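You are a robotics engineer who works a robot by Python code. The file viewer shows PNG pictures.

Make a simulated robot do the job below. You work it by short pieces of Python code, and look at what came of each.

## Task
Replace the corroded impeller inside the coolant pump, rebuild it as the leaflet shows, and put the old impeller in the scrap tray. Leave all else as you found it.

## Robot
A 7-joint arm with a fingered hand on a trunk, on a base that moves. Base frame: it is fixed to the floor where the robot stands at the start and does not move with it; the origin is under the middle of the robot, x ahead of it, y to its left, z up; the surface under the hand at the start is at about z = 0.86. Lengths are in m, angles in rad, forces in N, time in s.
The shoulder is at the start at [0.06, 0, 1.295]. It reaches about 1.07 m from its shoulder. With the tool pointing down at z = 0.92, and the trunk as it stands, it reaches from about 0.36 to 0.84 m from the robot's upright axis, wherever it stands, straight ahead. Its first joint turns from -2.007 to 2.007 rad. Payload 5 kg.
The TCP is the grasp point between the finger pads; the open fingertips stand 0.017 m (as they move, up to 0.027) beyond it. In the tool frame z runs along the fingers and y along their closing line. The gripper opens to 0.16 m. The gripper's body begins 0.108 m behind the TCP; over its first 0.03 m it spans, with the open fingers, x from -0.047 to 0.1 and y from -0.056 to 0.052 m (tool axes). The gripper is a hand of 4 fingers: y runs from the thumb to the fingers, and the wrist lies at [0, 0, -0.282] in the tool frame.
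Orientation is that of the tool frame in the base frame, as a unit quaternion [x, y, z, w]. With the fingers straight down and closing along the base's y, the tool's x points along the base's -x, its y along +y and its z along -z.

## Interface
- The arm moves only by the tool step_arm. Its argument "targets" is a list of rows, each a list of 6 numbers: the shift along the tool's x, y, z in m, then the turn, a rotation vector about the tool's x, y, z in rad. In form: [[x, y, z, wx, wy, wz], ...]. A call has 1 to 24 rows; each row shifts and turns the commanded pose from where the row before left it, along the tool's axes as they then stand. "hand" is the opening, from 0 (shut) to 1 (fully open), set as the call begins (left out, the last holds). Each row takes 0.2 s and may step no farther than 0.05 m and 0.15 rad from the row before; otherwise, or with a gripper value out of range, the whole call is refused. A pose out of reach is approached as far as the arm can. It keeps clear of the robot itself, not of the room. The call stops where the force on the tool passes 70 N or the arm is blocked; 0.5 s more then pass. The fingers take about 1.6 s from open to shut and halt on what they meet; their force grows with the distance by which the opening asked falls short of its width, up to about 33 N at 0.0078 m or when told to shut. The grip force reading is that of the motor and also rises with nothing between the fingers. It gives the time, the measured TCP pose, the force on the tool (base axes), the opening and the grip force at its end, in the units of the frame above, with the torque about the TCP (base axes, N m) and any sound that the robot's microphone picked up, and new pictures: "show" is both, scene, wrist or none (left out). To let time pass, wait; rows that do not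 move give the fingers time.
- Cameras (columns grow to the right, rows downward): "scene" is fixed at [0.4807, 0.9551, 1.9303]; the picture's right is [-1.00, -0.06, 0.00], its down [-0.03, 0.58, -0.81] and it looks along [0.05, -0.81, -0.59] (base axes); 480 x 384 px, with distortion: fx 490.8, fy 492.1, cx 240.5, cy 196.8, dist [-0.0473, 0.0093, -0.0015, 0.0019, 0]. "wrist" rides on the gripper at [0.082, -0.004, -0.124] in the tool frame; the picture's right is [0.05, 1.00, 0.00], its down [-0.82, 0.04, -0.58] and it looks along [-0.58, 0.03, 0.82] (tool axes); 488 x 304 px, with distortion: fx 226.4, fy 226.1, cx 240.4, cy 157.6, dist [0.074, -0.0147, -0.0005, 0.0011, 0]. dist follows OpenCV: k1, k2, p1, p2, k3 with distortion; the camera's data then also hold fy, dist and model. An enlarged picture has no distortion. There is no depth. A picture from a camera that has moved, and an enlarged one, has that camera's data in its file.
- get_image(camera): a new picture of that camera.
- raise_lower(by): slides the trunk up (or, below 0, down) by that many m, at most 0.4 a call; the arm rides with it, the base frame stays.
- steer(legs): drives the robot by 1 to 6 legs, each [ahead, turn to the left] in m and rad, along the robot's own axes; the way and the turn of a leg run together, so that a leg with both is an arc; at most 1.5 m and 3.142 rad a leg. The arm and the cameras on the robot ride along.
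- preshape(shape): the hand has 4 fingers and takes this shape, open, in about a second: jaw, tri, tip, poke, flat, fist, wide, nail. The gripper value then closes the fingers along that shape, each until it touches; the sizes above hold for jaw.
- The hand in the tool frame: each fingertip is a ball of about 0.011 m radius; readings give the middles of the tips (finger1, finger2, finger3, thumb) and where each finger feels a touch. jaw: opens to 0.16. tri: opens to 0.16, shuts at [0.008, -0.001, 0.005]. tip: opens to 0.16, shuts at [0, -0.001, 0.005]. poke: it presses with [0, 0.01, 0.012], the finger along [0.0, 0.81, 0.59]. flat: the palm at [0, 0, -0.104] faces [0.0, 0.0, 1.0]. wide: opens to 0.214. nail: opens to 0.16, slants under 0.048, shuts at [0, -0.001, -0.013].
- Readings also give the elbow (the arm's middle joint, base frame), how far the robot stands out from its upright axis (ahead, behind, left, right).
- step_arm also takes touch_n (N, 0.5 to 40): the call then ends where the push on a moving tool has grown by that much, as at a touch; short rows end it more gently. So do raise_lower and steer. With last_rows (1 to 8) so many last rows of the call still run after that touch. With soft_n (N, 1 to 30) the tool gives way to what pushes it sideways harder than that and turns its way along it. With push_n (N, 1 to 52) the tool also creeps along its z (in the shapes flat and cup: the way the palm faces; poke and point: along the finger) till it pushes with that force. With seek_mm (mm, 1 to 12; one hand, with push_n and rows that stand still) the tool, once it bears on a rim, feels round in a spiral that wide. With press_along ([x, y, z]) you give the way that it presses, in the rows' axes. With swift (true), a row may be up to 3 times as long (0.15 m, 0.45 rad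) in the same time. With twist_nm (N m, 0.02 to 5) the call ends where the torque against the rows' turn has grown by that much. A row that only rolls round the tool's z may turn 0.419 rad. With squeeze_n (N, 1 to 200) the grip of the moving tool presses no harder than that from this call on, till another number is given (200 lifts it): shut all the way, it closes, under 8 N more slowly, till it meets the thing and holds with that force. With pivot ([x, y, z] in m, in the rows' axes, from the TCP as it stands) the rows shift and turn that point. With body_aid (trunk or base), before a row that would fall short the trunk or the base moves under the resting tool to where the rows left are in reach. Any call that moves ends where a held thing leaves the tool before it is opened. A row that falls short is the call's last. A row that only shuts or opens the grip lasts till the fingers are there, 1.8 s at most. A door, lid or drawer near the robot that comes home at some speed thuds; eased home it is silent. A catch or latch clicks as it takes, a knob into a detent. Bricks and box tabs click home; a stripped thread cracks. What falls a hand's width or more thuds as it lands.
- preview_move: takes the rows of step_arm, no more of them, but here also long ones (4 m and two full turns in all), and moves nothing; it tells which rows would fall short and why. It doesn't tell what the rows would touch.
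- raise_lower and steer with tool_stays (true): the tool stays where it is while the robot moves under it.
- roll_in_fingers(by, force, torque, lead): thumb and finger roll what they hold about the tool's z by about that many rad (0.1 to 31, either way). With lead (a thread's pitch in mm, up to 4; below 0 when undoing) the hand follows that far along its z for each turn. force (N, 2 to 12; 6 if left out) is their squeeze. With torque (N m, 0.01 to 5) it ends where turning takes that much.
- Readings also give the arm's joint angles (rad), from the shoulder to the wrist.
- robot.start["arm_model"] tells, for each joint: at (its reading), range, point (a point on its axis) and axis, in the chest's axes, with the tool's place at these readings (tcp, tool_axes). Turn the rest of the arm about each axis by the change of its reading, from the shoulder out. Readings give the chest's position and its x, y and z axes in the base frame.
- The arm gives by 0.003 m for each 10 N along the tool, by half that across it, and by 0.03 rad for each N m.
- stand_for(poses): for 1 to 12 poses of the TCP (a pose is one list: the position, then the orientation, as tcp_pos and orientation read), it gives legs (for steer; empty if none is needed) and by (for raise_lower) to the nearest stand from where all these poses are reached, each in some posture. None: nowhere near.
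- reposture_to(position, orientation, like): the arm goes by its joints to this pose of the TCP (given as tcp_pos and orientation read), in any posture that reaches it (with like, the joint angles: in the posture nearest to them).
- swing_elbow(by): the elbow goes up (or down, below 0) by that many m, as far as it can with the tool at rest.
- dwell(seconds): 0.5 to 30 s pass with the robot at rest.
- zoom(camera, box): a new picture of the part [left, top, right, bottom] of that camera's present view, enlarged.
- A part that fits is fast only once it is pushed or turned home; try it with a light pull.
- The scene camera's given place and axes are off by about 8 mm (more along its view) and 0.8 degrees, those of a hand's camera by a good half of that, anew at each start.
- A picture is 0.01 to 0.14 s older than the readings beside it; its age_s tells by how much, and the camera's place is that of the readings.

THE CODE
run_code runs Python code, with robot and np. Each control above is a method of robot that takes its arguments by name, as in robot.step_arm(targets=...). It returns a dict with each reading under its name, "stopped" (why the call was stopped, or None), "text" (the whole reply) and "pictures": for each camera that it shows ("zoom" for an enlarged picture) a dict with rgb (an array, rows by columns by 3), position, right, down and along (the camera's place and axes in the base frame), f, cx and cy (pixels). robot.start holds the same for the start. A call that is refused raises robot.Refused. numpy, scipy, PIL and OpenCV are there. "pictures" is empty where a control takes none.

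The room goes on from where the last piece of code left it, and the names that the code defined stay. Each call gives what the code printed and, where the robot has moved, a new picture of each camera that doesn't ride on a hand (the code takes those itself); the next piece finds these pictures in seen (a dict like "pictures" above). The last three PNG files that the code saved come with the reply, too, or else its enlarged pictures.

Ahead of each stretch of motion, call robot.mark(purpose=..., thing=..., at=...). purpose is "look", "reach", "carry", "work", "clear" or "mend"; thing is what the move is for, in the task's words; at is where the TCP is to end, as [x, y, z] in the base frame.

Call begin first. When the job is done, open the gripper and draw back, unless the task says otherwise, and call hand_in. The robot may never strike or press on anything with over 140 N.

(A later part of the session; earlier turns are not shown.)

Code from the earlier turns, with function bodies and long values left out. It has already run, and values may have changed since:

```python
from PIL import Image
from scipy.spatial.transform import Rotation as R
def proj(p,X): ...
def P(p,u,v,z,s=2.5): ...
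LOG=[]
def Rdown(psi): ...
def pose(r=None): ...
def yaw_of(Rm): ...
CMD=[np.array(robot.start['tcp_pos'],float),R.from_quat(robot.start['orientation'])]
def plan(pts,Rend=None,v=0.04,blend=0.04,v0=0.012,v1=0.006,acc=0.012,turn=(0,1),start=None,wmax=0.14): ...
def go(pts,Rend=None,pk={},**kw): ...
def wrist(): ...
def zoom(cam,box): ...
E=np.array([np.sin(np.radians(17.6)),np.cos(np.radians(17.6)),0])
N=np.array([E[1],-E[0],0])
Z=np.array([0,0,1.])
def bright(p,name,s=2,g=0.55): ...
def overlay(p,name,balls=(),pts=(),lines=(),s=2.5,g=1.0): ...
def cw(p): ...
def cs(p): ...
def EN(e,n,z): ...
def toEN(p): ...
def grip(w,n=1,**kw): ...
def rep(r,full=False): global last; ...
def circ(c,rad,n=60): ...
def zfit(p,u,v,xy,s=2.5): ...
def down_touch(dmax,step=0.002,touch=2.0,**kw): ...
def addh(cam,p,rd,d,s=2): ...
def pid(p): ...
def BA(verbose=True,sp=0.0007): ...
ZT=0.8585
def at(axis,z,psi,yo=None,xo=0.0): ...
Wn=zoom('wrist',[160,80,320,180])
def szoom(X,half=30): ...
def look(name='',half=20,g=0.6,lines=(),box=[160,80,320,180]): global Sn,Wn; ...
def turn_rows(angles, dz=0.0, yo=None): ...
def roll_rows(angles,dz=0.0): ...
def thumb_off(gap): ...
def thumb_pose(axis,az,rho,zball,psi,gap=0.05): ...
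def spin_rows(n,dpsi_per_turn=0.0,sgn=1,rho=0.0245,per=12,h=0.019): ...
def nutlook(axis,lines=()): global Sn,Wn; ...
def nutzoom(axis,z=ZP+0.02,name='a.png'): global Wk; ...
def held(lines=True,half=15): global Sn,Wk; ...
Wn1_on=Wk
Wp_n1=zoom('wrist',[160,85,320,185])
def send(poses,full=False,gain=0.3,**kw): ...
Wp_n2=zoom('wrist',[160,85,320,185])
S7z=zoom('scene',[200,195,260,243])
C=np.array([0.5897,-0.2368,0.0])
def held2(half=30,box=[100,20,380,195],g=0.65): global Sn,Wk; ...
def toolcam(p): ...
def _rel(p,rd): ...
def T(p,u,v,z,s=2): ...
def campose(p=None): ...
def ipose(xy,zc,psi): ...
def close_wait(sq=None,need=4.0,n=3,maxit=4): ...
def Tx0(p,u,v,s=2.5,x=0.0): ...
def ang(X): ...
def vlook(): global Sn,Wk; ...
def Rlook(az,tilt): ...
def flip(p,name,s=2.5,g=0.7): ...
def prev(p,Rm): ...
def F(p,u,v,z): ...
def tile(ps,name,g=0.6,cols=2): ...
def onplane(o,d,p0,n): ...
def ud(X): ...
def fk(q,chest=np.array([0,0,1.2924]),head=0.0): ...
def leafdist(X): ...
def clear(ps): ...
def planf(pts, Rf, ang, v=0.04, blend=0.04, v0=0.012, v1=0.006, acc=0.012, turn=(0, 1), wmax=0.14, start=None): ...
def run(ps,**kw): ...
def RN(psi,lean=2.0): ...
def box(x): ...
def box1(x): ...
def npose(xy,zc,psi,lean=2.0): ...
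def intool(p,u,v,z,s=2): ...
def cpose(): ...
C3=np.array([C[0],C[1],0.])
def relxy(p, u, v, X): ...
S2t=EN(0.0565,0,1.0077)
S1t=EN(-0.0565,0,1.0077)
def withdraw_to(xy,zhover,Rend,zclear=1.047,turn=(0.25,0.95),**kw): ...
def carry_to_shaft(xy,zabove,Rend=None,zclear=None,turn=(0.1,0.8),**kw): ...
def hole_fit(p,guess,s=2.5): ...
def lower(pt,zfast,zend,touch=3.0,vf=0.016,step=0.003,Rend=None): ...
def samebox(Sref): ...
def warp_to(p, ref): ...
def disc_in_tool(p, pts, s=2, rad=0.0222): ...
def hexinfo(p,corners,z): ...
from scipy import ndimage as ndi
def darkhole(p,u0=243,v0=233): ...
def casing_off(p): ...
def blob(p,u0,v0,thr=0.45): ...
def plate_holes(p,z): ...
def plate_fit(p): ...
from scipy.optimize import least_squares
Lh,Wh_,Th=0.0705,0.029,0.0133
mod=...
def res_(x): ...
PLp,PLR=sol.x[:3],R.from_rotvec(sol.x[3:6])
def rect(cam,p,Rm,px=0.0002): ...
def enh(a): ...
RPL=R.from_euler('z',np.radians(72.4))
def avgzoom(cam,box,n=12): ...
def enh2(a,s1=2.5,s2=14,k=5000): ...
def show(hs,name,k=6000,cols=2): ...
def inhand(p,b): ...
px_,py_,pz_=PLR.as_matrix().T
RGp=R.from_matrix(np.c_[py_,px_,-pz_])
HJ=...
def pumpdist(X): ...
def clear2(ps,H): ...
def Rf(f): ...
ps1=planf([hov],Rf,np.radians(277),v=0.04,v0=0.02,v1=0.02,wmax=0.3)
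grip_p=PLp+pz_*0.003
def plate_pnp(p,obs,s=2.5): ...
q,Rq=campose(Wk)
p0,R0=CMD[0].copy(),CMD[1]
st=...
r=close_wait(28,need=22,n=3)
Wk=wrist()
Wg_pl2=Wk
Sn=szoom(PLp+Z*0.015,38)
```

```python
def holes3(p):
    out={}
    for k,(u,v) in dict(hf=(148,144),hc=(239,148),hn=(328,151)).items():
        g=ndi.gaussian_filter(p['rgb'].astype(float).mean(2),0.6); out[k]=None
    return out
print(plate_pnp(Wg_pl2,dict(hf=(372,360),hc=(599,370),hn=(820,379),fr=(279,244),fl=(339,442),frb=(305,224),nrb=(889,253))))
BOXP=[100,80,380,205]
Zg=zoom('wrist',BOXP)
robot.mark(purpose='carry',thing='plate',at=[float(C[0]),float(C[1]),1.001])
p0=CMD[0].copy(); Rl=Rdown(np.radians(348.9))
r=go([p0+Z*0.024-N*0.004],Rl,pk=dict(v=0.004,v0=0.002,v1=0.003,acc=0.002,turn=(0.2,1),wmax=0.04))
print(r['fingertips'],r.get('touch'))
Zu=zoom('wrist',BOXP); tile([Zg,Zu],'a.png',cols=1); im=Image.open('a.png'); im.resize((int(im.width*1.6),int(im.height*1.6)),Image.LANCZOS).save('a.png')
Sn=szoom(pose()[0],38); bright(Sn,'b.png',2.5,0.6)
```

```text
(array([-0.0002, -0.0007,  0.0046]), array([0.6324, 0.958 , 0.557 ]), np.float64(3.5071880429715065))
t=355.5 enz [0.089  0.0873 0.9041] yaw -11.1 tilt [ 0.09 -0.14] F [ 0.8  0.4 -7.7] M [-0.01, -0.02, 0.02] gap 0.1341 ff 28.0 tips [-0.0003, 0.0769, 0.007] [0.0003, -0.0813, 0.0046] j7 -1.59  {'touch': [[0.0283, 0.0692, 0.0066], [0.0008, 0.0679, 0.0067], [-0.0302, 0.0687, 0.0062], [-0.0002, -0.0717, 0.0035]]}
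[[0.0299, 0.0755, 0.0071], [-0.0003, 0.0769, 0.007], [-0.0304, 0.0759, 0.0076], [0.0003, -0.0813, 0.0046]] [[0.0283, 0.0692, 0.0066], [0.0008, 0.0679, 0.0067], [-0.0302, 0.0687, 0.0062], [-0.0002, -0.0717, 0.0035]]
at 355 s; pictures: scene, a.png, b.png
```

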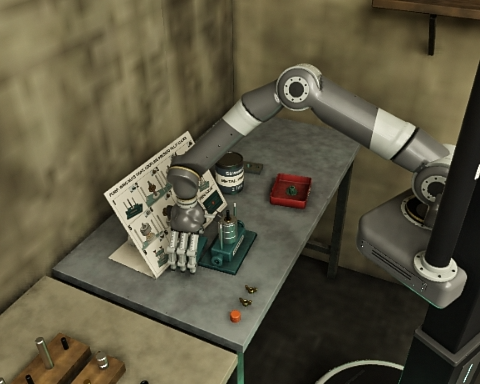

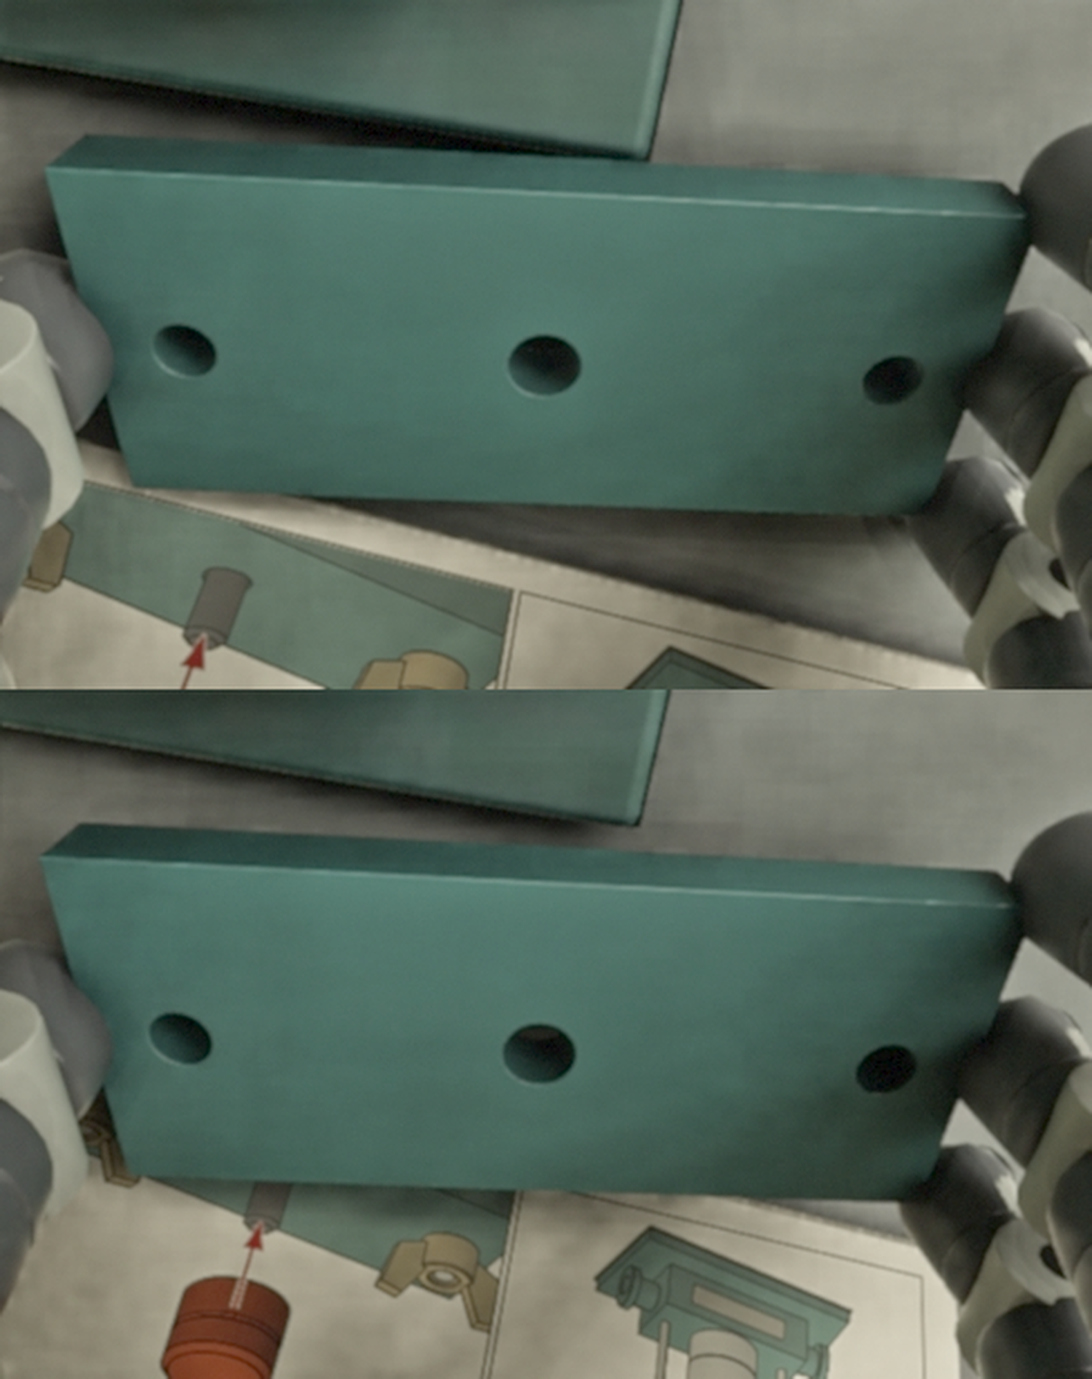

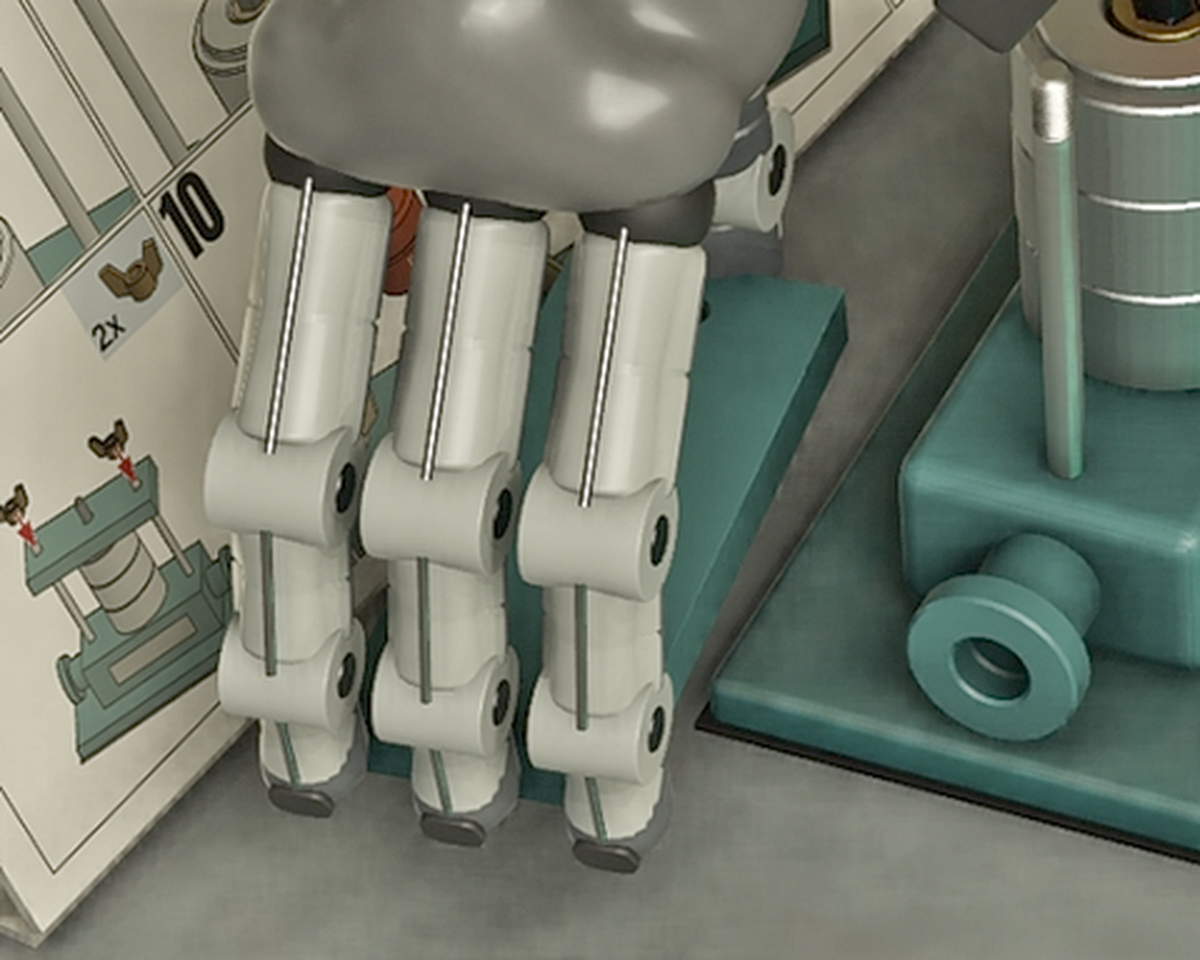

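```python
tb,rv,er=plate_pnp(Zu,dict(hf=(180,348),hc=(539,363),hn=(886,379),fr=(42,167),fl=(128,486),frb=(79,134),nrb=(996,183)),s=2.24); print(tb,rv,er)
R0p=R.from_matrix(np.array([[0,1,0],[1,0,0],[0,0,-1.]]))
Rin=R.from_rotvec(np.radians(rv*[0.5,0.5,1]))*R0p
Rt=RPL*Rin.inv(); pt=(C3-Rt.apply(tb))*[1,1,0]; print(toEN(pt+Z),np.degrees(yaw_of(Rt)))
p0=CMD[0].copy()
ps=plan([p0*[1,1,0]+Z*1.047,pt+Z*1.047,pt+Z*1.0395],Rt,v=0.016,v0=0.004,v1=0.003,acc=0.003,blend=0.025,turn=(0.3,0.85))
HPL=[([sx*0.026,y,0.015],0.004) for sx in (1,0,-1) for y in np.linspace(-0.068,0.068,9)]
print(len(ps),clear2(ps,HPL).min(0),clear2(ps,HJ).min(0))
r=run(ps)
print(r['fingertips'],r.get('touch'))
Zv=zoom('wrist',[100,40,380,215]); bright(Zv,'a.png',2.5,0.6)
Sn=szoom(C3+Z*1.01,38); bright(Sn,'b.png',2.5,0.6)
```

```text
[ 0.0001 -0.0014  0.0045] [ 0.8301 -0.1241  0.691 ] 1.2686884339629572
[0.0013 0.0001 1.    ] -16.909229993166903
20 [0.0201 0.0048] [0.0328 0.0111]
t=360.3 enz [-0.0003  0.0006  1.0394] yaw -16.7 tilt [0.38 0.17] F [ 0.7 -0.8 -8. ] M [0.02, -0.01, -0.01] gap 0.1337 ff 28.0 tips [-0.0003, 0.0769, 0.007] [0.0003, -0.0813, 0.0046] j7 -1.67  {'touch': [[0.0278, 0.0687, 0.0055], [0.0007, 0.0679, 0.0071], [-0.0303, 0.0685, 0.0058], [-0.0003, -0.072, 0.0046]]}
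[[0.0299, 0.0755, 0.0071], [-0.0003, 0.0769, 0.007], [-0.0302, 0.0762, 0.006], [0.0003, -0.0813, 0.0046]] [[0.0278, 0.0687, 0.0055], [0.0007, 0.0679, 0.0071], [-0.0303, 0.0685, 0.0058], [-0.0003, -0.072, 0.0046]]
at 360 s; pictures: scene, a.png, b.png
```

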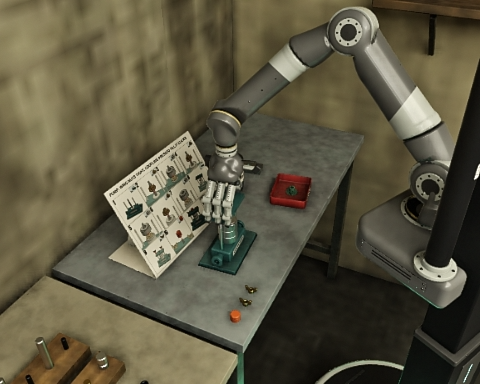

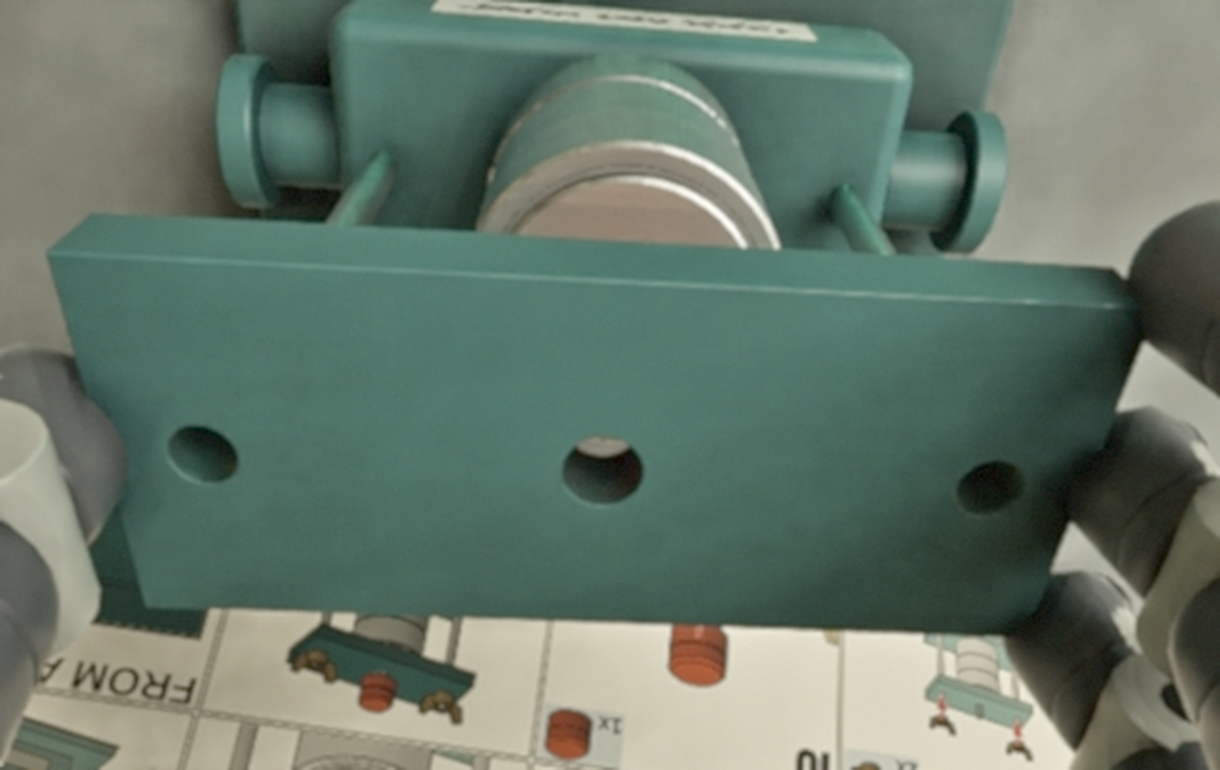

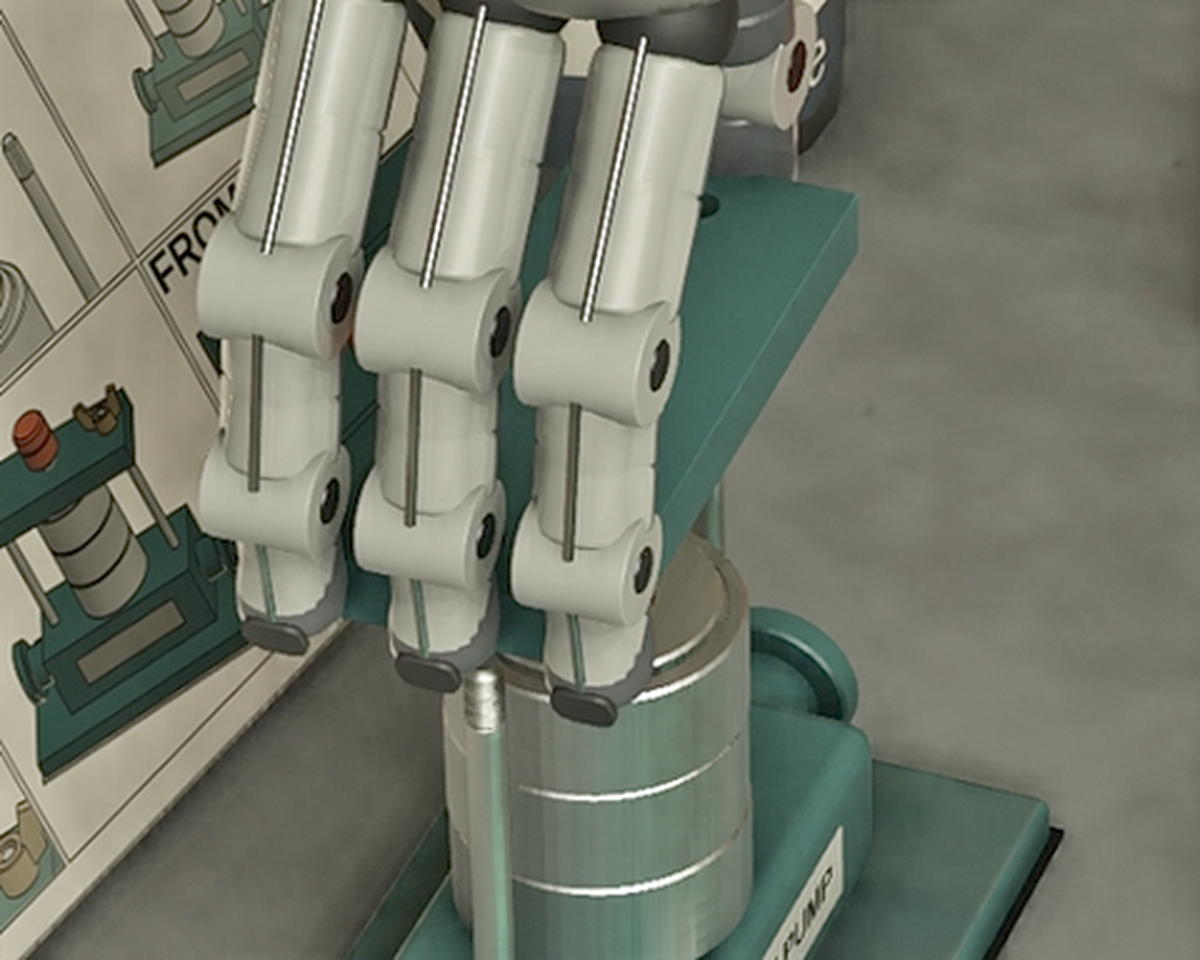

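```python
tb2,rv2,er=plate_pnp(Zv,dict(hf=(203,454),hc=(603,471),hn=(990,487),fr=(48,253),fl=(145,607),frb=(89,215),nrb=(1113,269))); print(tb2,rv2,er)
q,Rq=campose(Zv); print('read',toEN(q),toEN(pose()[0]),'cmd',toEN(CMD[0]))
w=cw(Zv); th=np.linspace(0,2*np.pi,60)
def ring(c,r_,z): return [np.array([c[0]+r_*np.cos(t),c[1]+r_*np.sin(t),z]) for t in th]
overlay(w,'a.png',lines=[ring(S1t,0.004,0.9076),ring(S2t,0.004,0.9076),ring(S1t,0.004,0.95),ring(S2t,0.004,0.95),ring(C3,0.02975,0.979),ring(C3,0.0047,1.0157),ring(S1t,0.004,1.0077),ring(S2t,0.004,1.0077)],s=2.5,g=0.6)
for uv in [(381,165),(843,198)]: print('foot',toEN(P(w,*uv,0.9076)))
Rpl=Rq*R.from_rotvec(np.radians(rv2))*R0p; pc=q+Rq.apply(tb2)
print('holes',[toEN(pc+Rpl.apply(np.array(mod[k])-[0,0,Th])) for k in ('hf','hc','hn')])
Sq=szoom(C3+Z*1.03-E*0.03-N*0.02,22); s_=cs(Sq)
edge=lambda ks:[pc+Rpl.apply(mod[k]) for k in ks]
overlay(s_,'b.png',lines=[edge(['fl','fr','nr','nrb','frb','fr']),ring(S1t,0.004,0.99)],s=2.5,g=0.6)
```

```text
[ 0.     -0.0011  0.0042] [0.9642 0.2928 0.692 ] 1.4175313067061381
read [0.0003 0.0018 1.04  ] [-0.0003  0.0006  1.0394] cmd [0.0013 0.0001 1.0395]
foot [-0.0553  0.      0.9076]
foot [0.0587 0.0008 0.9076]
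holes [array([-0.0575,  0.0021,  1.023 ]), array([-0.001 ,  0.0018,  1.0225]), array([0.0555, 0.0015, 1.0219])]
at 360 s; pictures: a.png, b.png
```

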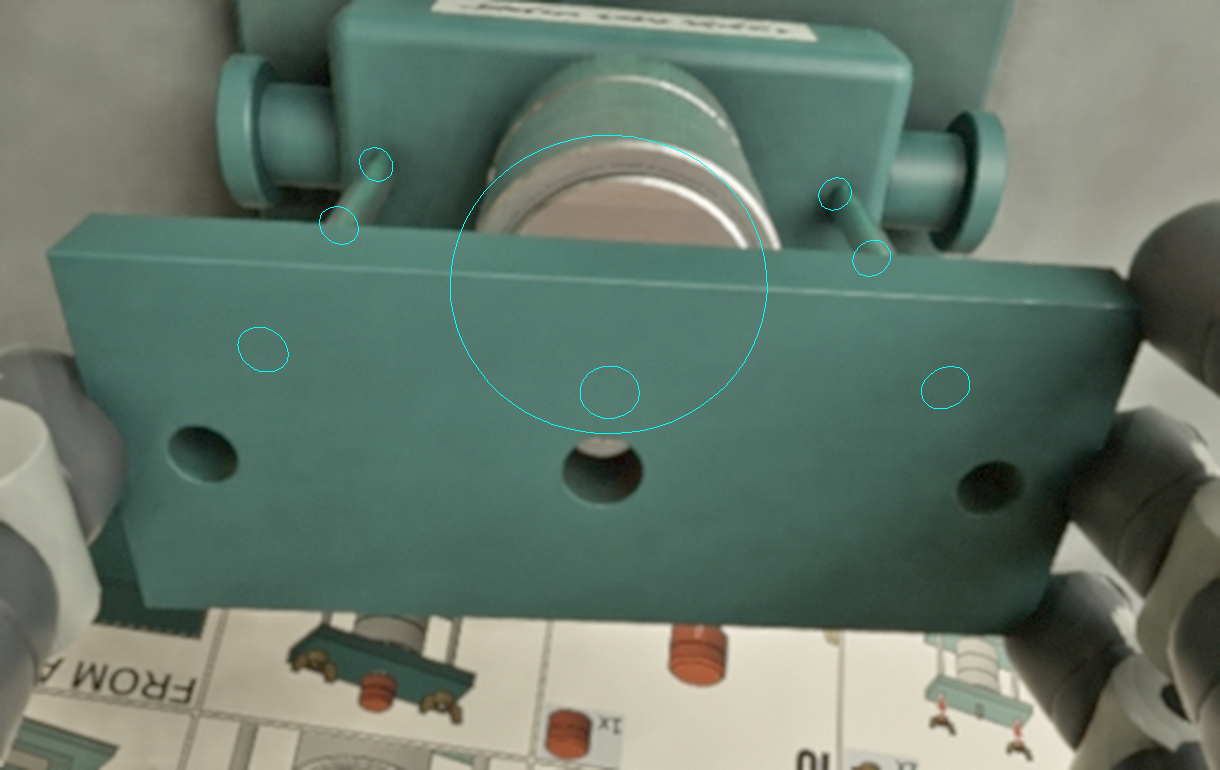

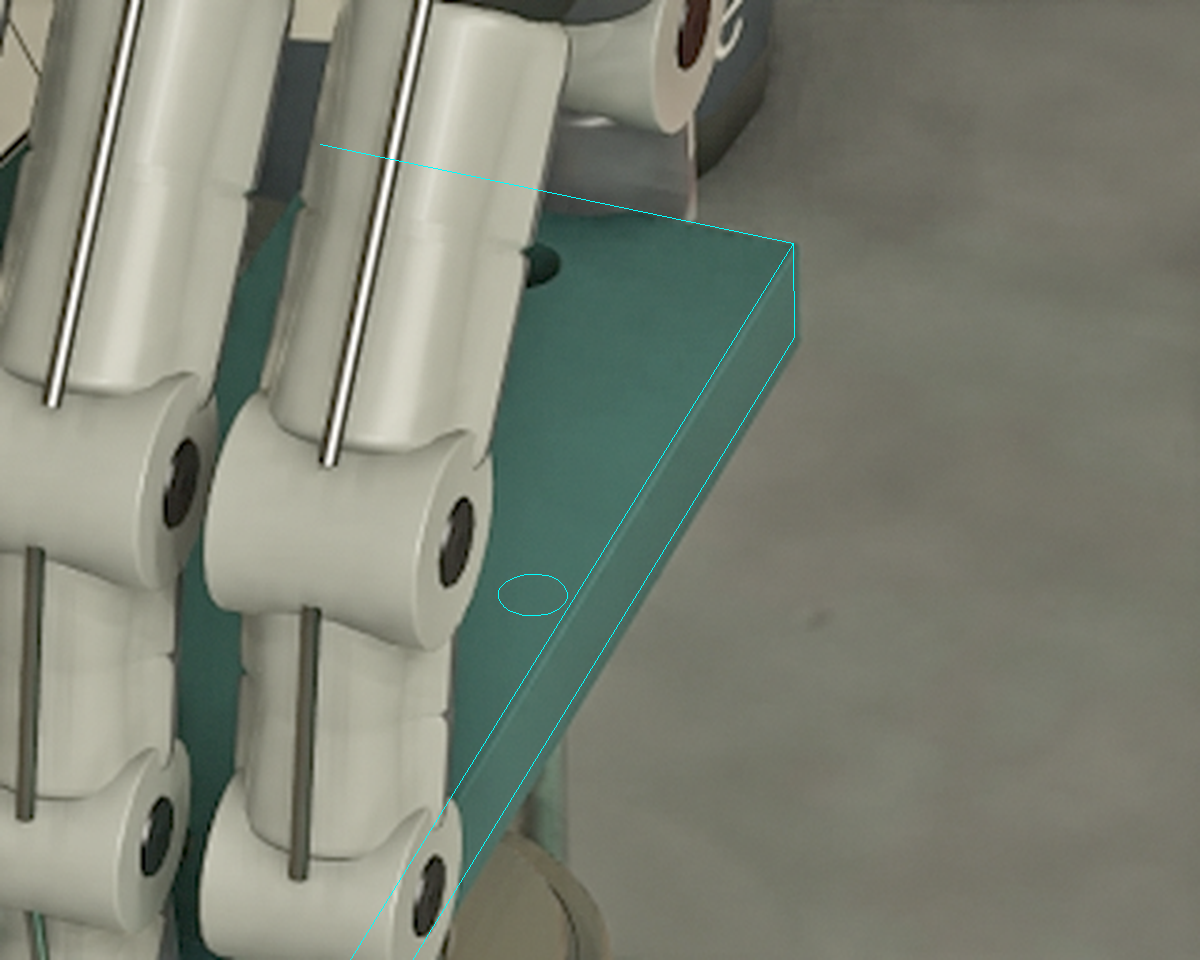

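```python
Rt2=R.from_euler('z',np.radians(-0.5))*CMD[1]
p0=CMD[0]+0.0016*E-0.0009*N
zs=[1.0385,1.036,1.033,1.030,1.027,1.024,1.021,1.017,1.013,1.009,1.005,1.0025,1.0005,0.999]
r=send([(np.array([p0[0],p0[1],z]),Rt2) for z in zs],touch_n=6.0)
print(r['fingertips'])
Zv=zoom('wrist',[100,40,380,215]); bright(Zv,'a.png',2.5,0.6)
Sn=szoom(C3+Z*1.0,38); bright(Sn,'b.png',2.5,0.6)
```

```text
t=363.3 enz [ 0.0009 -0.0003  1.0021] yaw -17.1 tilt [0.51 0.27] F [ 0.1 -1.6 -3.3] M [0.12, -0.01, 0.02] gap 0.1336 ff 27.9 tips [-0.0003, 0.0769, 0.007] [0.0003, -0.0813, 0.0046] j7 -1.61  {'touch': [[0.0289, 0.0689, 0.0062], [-0.0006, 0.0677, 0.0076], [-0.0305, 0.0684, 0.0062], [-0.0002, -0.0716, 0.0037]]}
[[0.0299, 0.0755, 0.0071], [-0.0003, 0.0769, 0.007], [-0.0302, 0.0762, 0.006], [0.0003, -0.0813, 0.0046]]
at 363 s; pictures: scene, a.png, b.png
```

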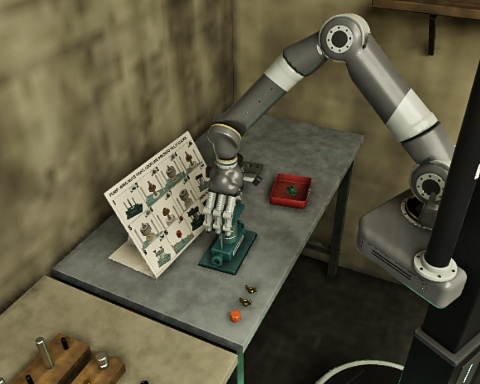

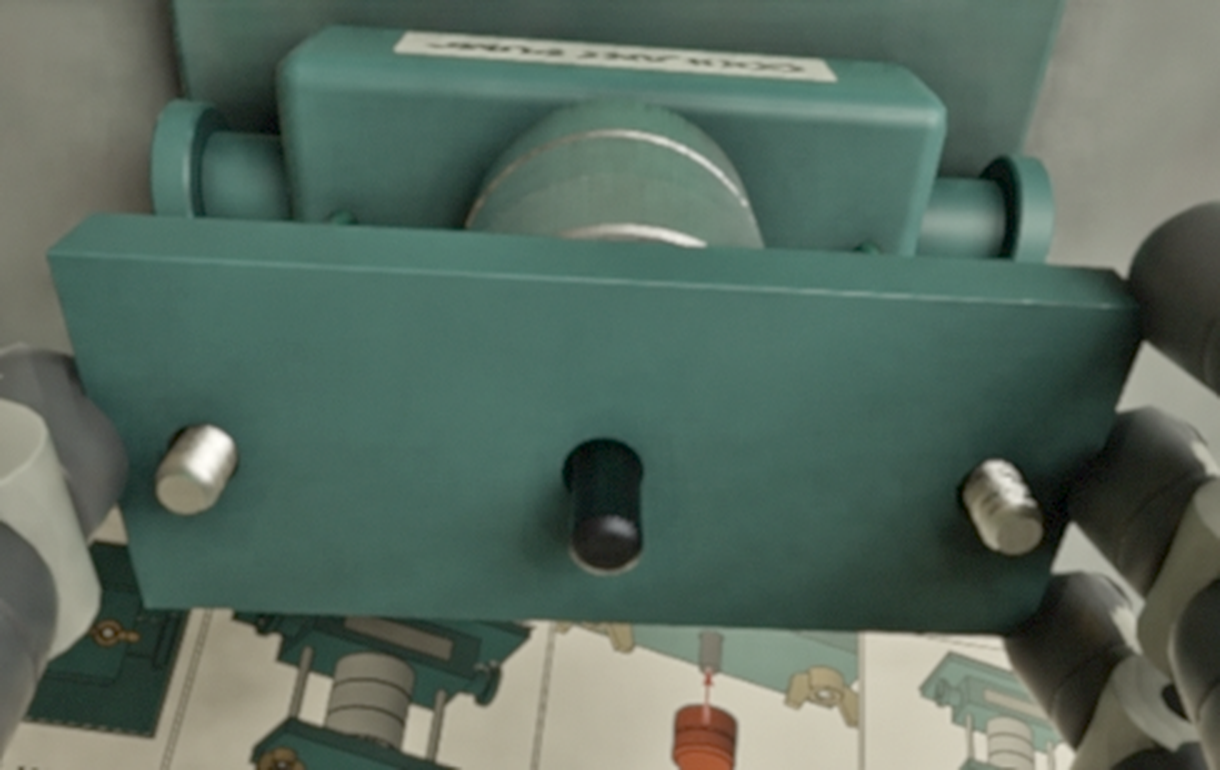

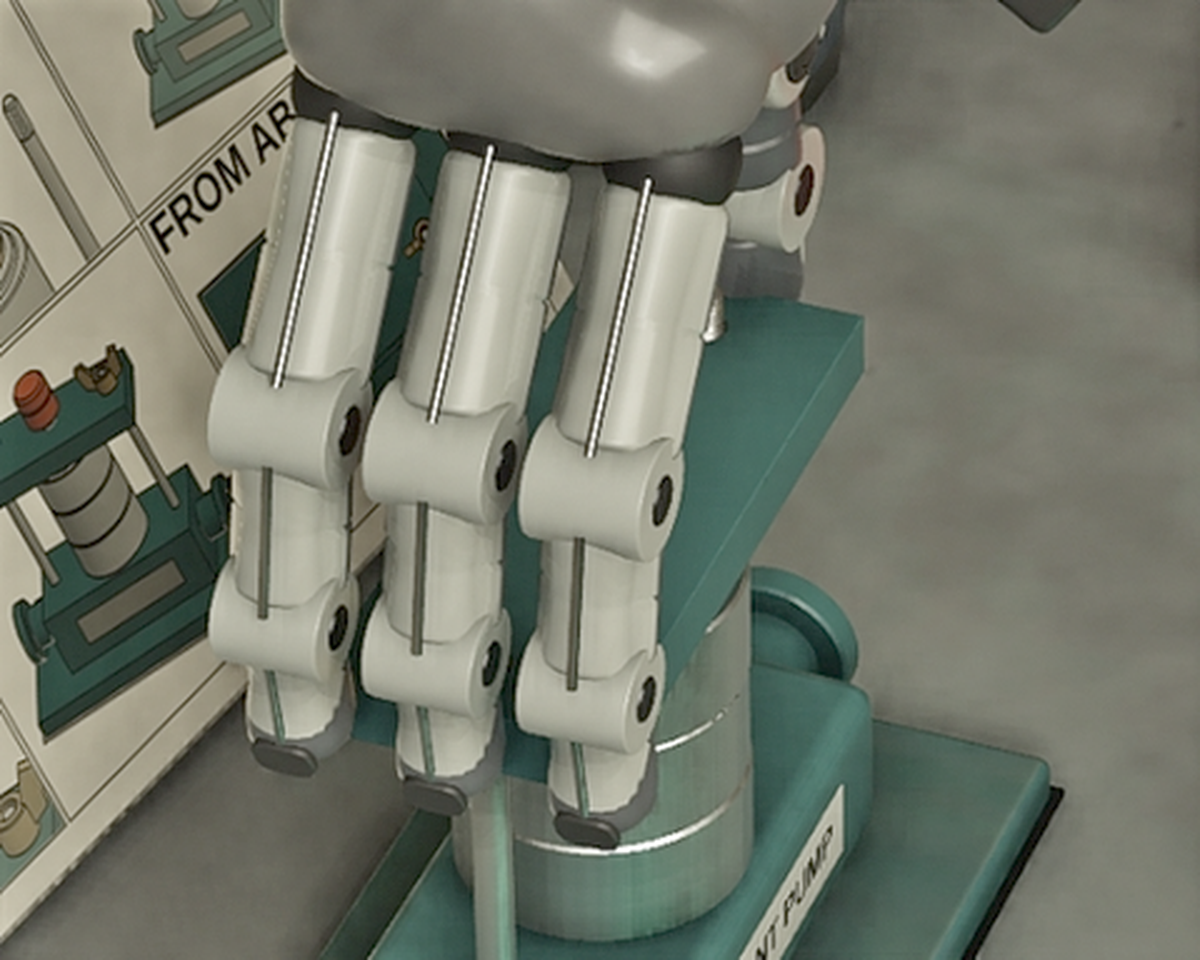

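```python
robot.mark(purpose='clear',thing='plate',at=[float(C[0]),float(C[1]),1.05])
r=grip(0.16,n=3,squeeze_n=200)
Sx=szoom(C3+Z*1.0,30); tile([warp_to(S7z,Sx),Sx],'c.png',g=0.7)
for r in LOG:
    if 12<r['clock']<86:
        p,Rm=pose(r); print('%.1f'%r['clock'],r['shape'],toEN(p),'yaw %.0f'%np.degrees(yaw_of(Rm)),'gap',r['finger_gap'],'ff',r['finger_force'],'F',r['ft_force'],'M',r['moment'],'f1',r['fingertips'][0][1:],(r['stopped'] or '')[:60],[k for k in r if 'sound' in k or 'hear' in k])
tile([Wp_n1,Wp_n2,Wn1_on,Wn],'a.png')
```

```text
t=365.3 enz [ 0.0008 -0.0002  1.002 ] yaw -17.1 tilt [0.51 0.27] F [ 0.   0.2 -1.4] M [-0.02, 0.0, 0.02] gap 0.1599 ff 0.0 tips [-0.0001, 0.0909, 0.0062] [0.0003, -0.0933, 0.0043] j7 -1.61  {}
14.0 tip [ 0.2604 -0.1253  0.8827] yaw 73 gap 0.0222 ff 14.8 F [0.6, -0.1, -0.5] M [0.0, 0.0, 0.0] f1 [0.0912, 0.0049]  []
15.2 tip [ 0.263  -0.1245  0.8786] yaw 73 gap 0.022 ff 16.1 F [0.7, 0.0, 0.4] M [-0.02, -0.03, 0.0] f1 [0.0943, 0.0059] stopped in row 4: the force on the tool changed by as much a []
16.2 tip [ 0.263  -0.1243  0.8785] yaw 73 gap 0.0221 ff 19.6 F [0.5, 0.1, 0.7] M [-0.05, -0.02, 0.04] f1 [0.0953, 0.0048] stopped in row 2: the force on the tool changed by as much a []
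17.7 tip [ 0.2631 -0.1244  0.8783] yaw 73 gap 0.0352 ff 0.0 F [-0.2, 0.6, -0.2] M [0.01, 0.02, 0.03] f1 [0.1173, -0.0076]  []
21.4 tip [-0.0581 -0.0026  1.0204] yaw 107 gap 0.0412 ff 0.0 F [-0.3, 0.1, -0.5] M [-0.02, 0.02, -0.04] f1 [0.1257, -0.0144]  []
22.9 tip [-0.0565 -0.0006  1.0203] yaw 107 gap 0.0101 ff 4.7 F [-0.9, -1.1, 0.7] M [0.01, 0.02, 0.02] f1 [0.1166, -0.0081]  []
25.2 tip [-0.0568 -0.      1.0205] yaw 146 gap 0.0101 ff 5.2 F [0.3, -1.7, 3.2] M [0.02, -0.06, -0.04] f1 [0.1178, -0.0085]  []
27.4 tip [-0.0545  0.0011  1.021 ] yaw -73 gap 0.0102 ff 5.0 F [1.9, 1.6, 1.6] M [0.02, -0.05, -0.03] f1 [0.1178, -0.0085]  []
33.7 tip [-0.0506  0.0313  1.0224] yaw -136 gap 0.051 ff 0.2 F [2.1, 0.2, 0.7] M [0.03, -0.01, -0.02] f1 [0.1227, -0.0131]  []
39.2 tip [-0.068  -0.0146  1.0251] yaw 148 gap 0.0535 ff 0.1 F [1.4, 1.3, -0.2] M [-0.01, 0.0, -0.05] f1 [0.1227, -0.0131]  []
43.5 tip [-0.0637 -0.0254  1.0263] yaw 55 gap 0.0502 ff 0.1 F [-0.5, 0.0, 0.7] M [0.02, -0.03, 0.01] f1 [0.1227, -0.0131]  []
44.9 tip [-0.0557 -0.0003  1.0243] yaw 55 gap 0.0502 ff 0.1 F [0.0, 0.0, -0.5] M [0.02, -0.04, 0.02] f1 [0.1227, -0.0131]  []
46.3 tip [-0.0529 -0.0008  1.0254] yaw 55 gap 0.0338 ff 7.3 F [0.5, 0.0, 0.5] M [0.0, 0.01, -0.03] f1 [0.1129, -0.0045]  []
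47.8 tip [-0.0528  0.0001  1.0417] yaw 55 gap 0.0338 ff 7.4 F [1.0, -0.1, -0.1] M [-0.01, 0.05, -0.02] f1 [0.0947, 0.0052]  []
50.8 tip [ 0.2011 -0.1298  0.8804] yaw 72 gap 0.0336 ff 7.3 F [0.7, 0.0, -0.3] M [0.02, 0.02, 0.02] f1 [0.0947, 0.0052]  []
52.5 tip [ 0.2014 -0.1298  0.8801] yaw 72 gap 0.0471 ff 0.0 F [-0.1, -0.2, 0.2] M [-0.01, 0.01, 0.04] f1 [0.1251, -0.0151]  []
55.3 tip [ 0.056  -0.0008  1.0217] yaw 107 gap 0.047 ff 0.0 F [0.1, -0.1, 0.1] M [-0.02, -0.01, -0.03] f1 [0.1246, -0.0138]  []
56.8 tip [ 0.0568 -0.0006  1.0211] yaw 107 gap 0.0106 ff 0.0 F [-1.1, 0.9, 0.3] M [0.01, 0.02, 0.02] f1 [0.1246, -0.0138]  []
59.2 tip [ 0.0564 -0.0002  1.0211] yaw 144 gap 0.0078 ff 4.4 F [0.5, -0.9, 3.4] M [0.0, 0.0, -0.06] f1 [0.1151, -0.0067]  []
65.5 tip [ 0.0331 -0.0358  1.0219] yaw 72 gap 0.0478 ff 0.1 F [-2.8, 0.3, 0.8] M [0.01, -0.02, -0.01] f1 [0.1229, -0.0127]  []
70.9 tip [ 0.0339 -0.0366  1.025 ] yaw 72 gap 0.0485 ff 0.1 F [-3.8, 0.0, 0.0] M [0.01, -0.01, 0.0] f1 [0.1229, -0.0127]  []
76.7 tip [ 0.0428 -0.0221  1.0254] yaw 72 gap 0.05 ff 0.1 F [-1.0, -0.6, 0.4] M [0.0, 0.02, -0.02] f1 [0.1229, -0.0127]  []
78.3 tip [ 0.0604 -0.0006  1.0258] yaw 77 gap 0.05 ff 0.1 F [0.0, 0.5, 0.5] M [-0.01, 0.01, -0.01] f1 [0.1229, -0.0127]  []
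79.8 tip [0.0558 0.     1.025 ] yaw 77 gap 0.034 ff 6.6 F [-1.3, -0.1, 0.6] M [0.0, 0.01, 0.02] f1 [0.1107, -0.0041]  []
81.0 tip [ 0.0576 -0.0013  1.0408] yaw 77 gap 0.034 ff 7.2 F [0.7, 0.6, 0.0] M [-0.02, 0.01, -0.01] f1 [0.0943, 0.0036]  []
83.5 tip [ 0.1489 -0.13    0.8809] yaw 72 gap 0.034 ff 7.1 F [0.1, -0.3, 0.4] M [0.01, -0.03, 0.02] f1 [0.096, 0.0049]  []
85.2 tip [ 0.1485 -0.13    0.8812] yaw 72 gap 0.0468 ff 0.1 F [-0.9, 0.6, 0.0] M [-0.01, -0.01, -0.02] f1 [0.1234, -0.0151]  []
at 365 s; pictures: scene, c.png, a.png
```

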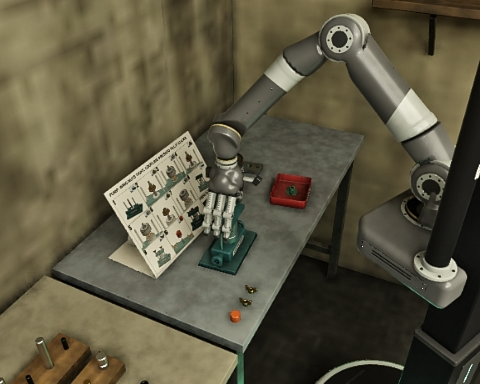

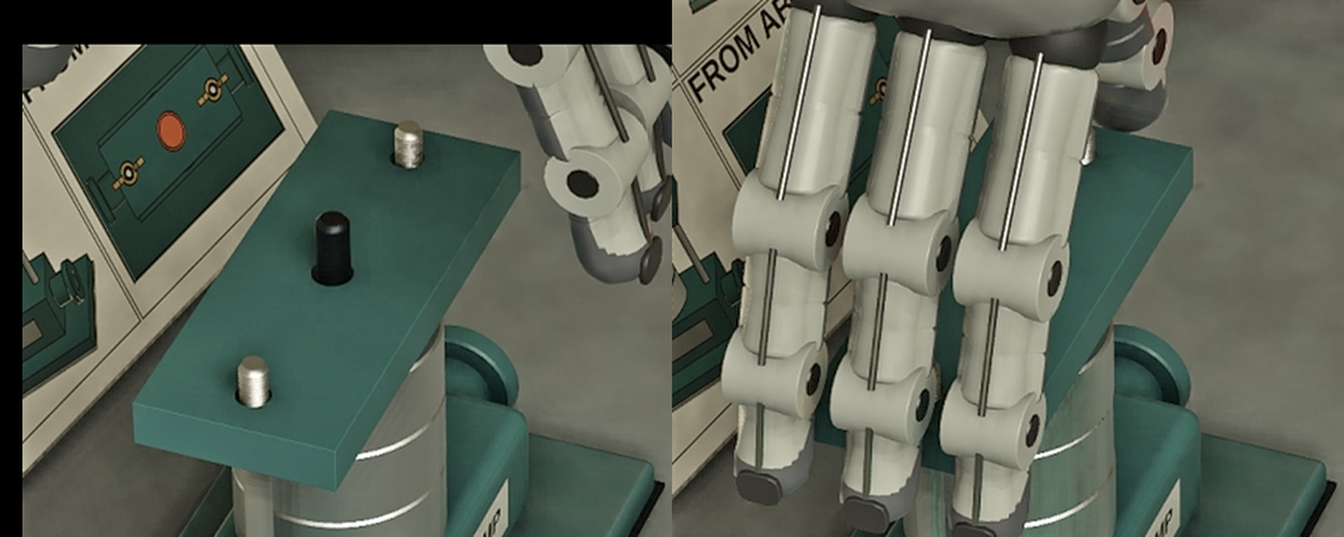

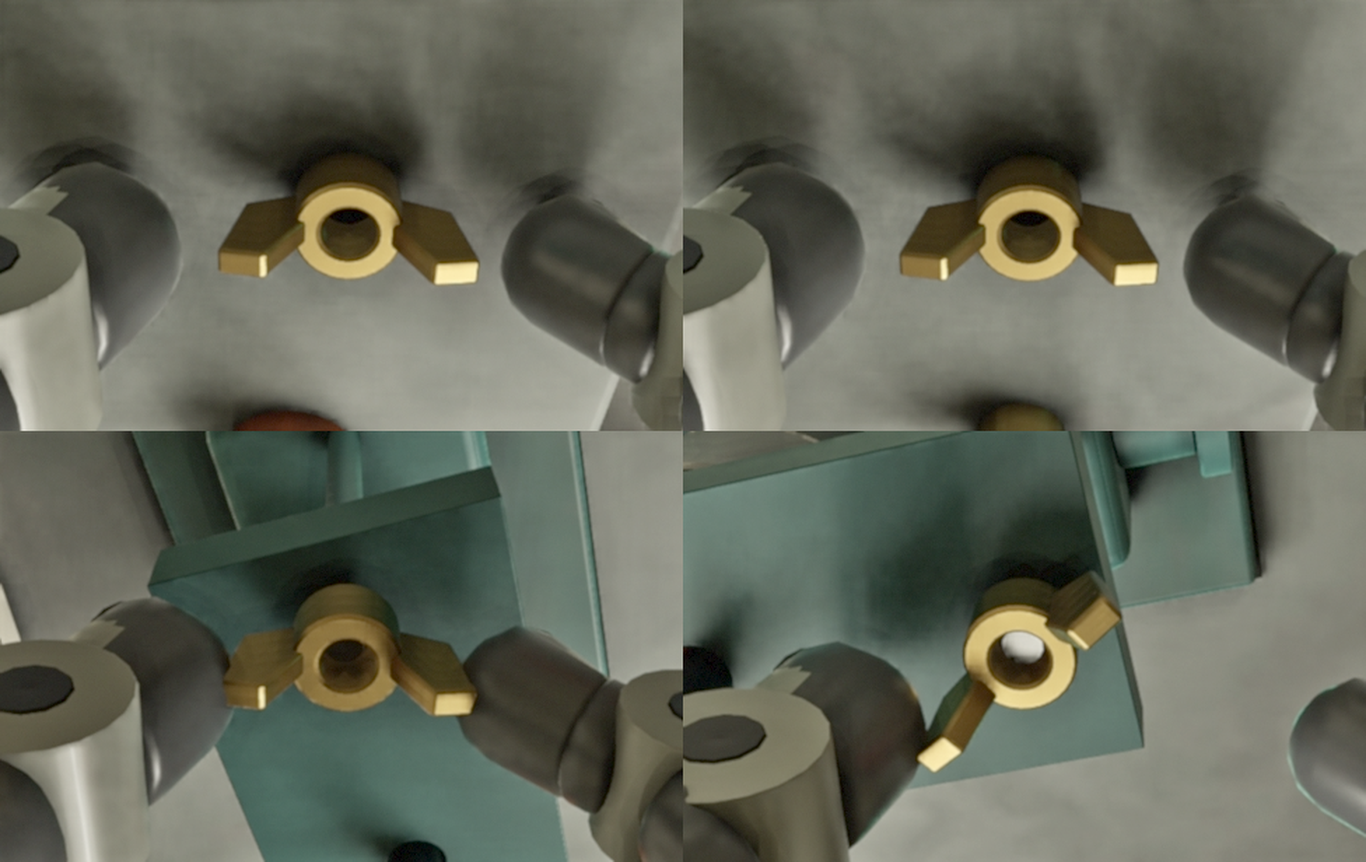

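```python
RQ=Rdown(np.radians(252.4))
n1=EN(0.2012,-0.1316,0)
robot.mark(purpose='reach',thing='wing nut',at=[float(n1[0]),float(n1[1]),0.881])
p0=CMD[0]*[1,1,0]
ps=plan([p0+Z*1.052,EN(0.12,-0.085,1.052),n1+Z*0.965],RQ,v=0.04,blend=0.025,turn=(0.15,1),v1=0.01)
print(len(ps),clear2(ps,HJ).min(0))
r=run(ps)
rep(robot.preshape(shape='tip'))
Sx=szoom(C3+Z*1.0,30); tile([warp_to(S7z,Sx),Sx],'c.png',g=0.7)
Wk=zoom('wrist',[200,70,280,120]); bright(Wk,'a.png',2,0.6)
print(toEN(campose(Wk)[0]),toEN(CMD[0]))
print('parked',toEN(P(cw(Wp_n1),349,233,ZT+0.0095,1.4)),toEN(campose(Wp_n1)[0]),T(Wp_n1,349,233,0.0125,1.4))
```

```text
14 [0.158  0.0168]
t=369.2 enz [ 0.1982 -0.1304  0.966 ] yaw -107.5 tilt [-0.07  0.09] F [-0.6  0.2 -0.1] M [0.01, 0.04, -0.02] gap 0.1599 ff 0.0 tips [-0.0001, 0.0909, 0.0062] [0.0003, -0.0933, 0.0043] j7 0.27  {}
t=370.1 enz [ 0.198  -0.1303  0.9659] yaw -107.5 tilt [-0.07  0.09] F [0.1 0.3 0. ] M [-0.01, -0.01, 0.02] gap 0.1601 ff 0.0 tips [-0.0001, 0.0909, 0.0062] [0.0003, -0.0933, 0.0043] j7 0.27  {}
[ 0.1983 -0.1301  0.9669] [ 0.2003 -0.1313  0.9653]
parked [ 0.201  -0.1305  0.868 ] [ 0.2019 -0.1294  0.8814] [0.0015 0.001  0.0125]
at 370 s; pictures: scene, c.png, a.png
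```

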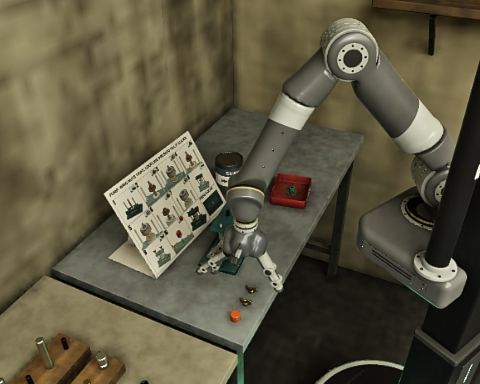

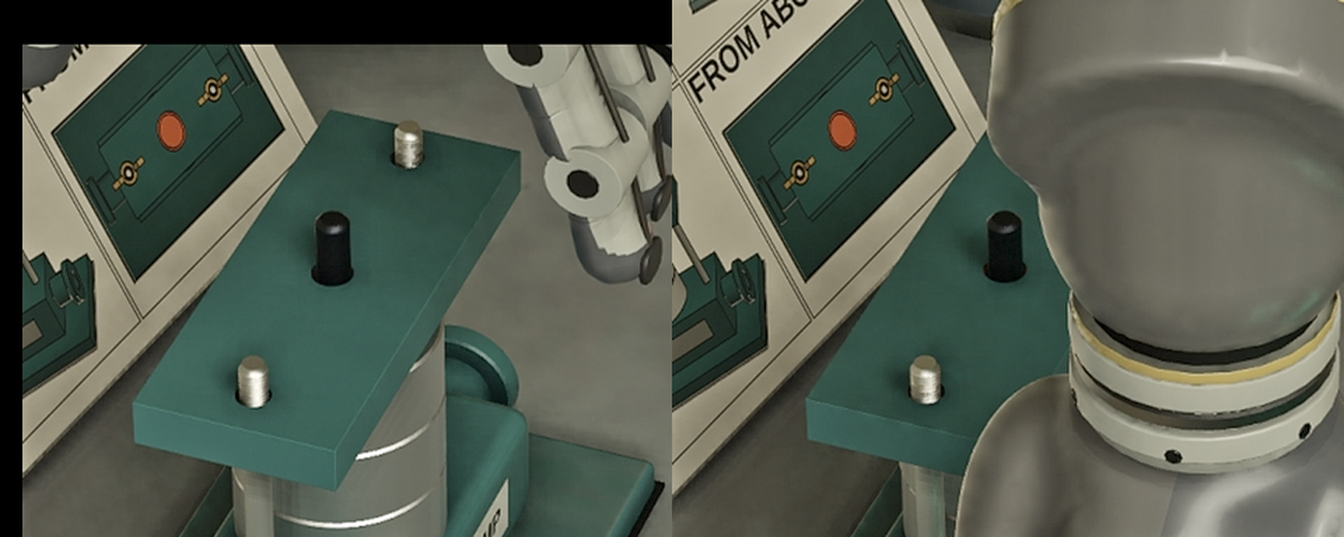

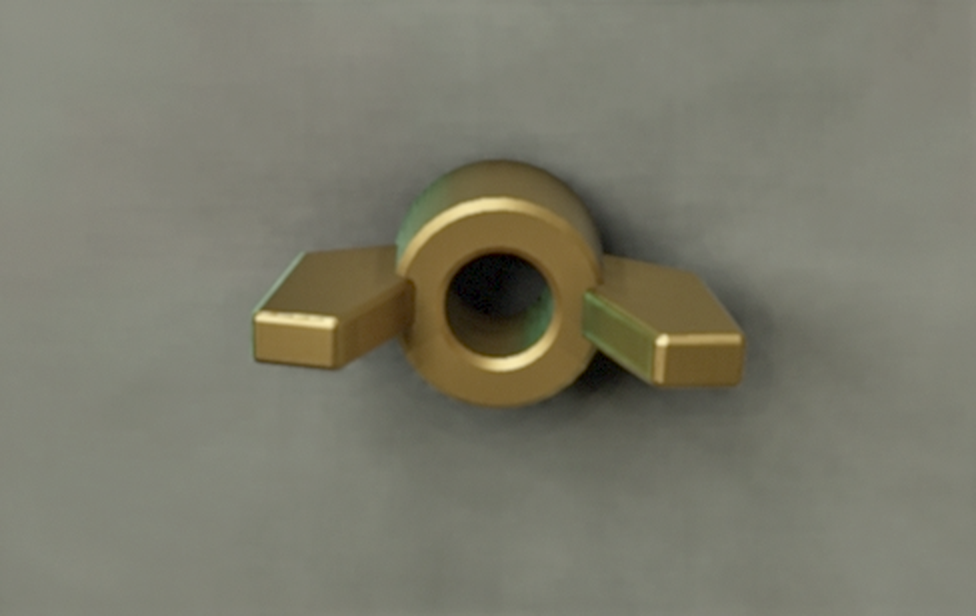

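```python
w=cw(Wk); a,b=P(w,253,338,ZT+0.0204,2),P(w,743,360,ZT+0.0204,2); bc=P(w,500,304,ZT+0.0105,2)
print(toEN(a),toEN(b),toEN(bc),np.degrees(np.arctan2(*(b-a)[1::-1])))
q=campose(Wk)[0]; nut=((a+b)/2+bc)/2; nut=nut+0.7*(CMD[0]-q); 
Rg=Rdown(np.arctan2(*(b-a)[1::-1])-np.pi/2); pg=nut*[1,1,0]-Rg.apply([0,0.0008,0]); print(toEN(pg+Z))
ps=plan([pg+Z*0.92,pg+Z*0.8825],Rg,v=0.0095,v0=0.008,v1=0.003,acc=0.006,turn=(0,0.5)); print(len(ps))
r=send(ps,hand=0.054/0.16,squeeze_n=200)
held(); bright(Wp_n1,'c.png',2,0.6)
```

```text
[ 0.1987 -0.1482  0.8789] [ 0.1988 -0.1105  0.8789] [ 0.1987 -0.1292  0.869 ] -17.370944416560864
[ 0.2001 -0.1309  1.    ]
10
t=372.6 enz [ 0.1983 -0.1307  0.8834] yaw -107.5 tilt [0. 0.] F [-0.1  0.7  0.4] M [0.02, 0.0, -0.02] gap 0.054 ff 0.1 tips [-0.0001, 0.0372, 0.0057] [0.0, -0.04, 0.0038] j7 0.32  {}
at 373 s; pictures: scene, a.png, b.png, c.png
```

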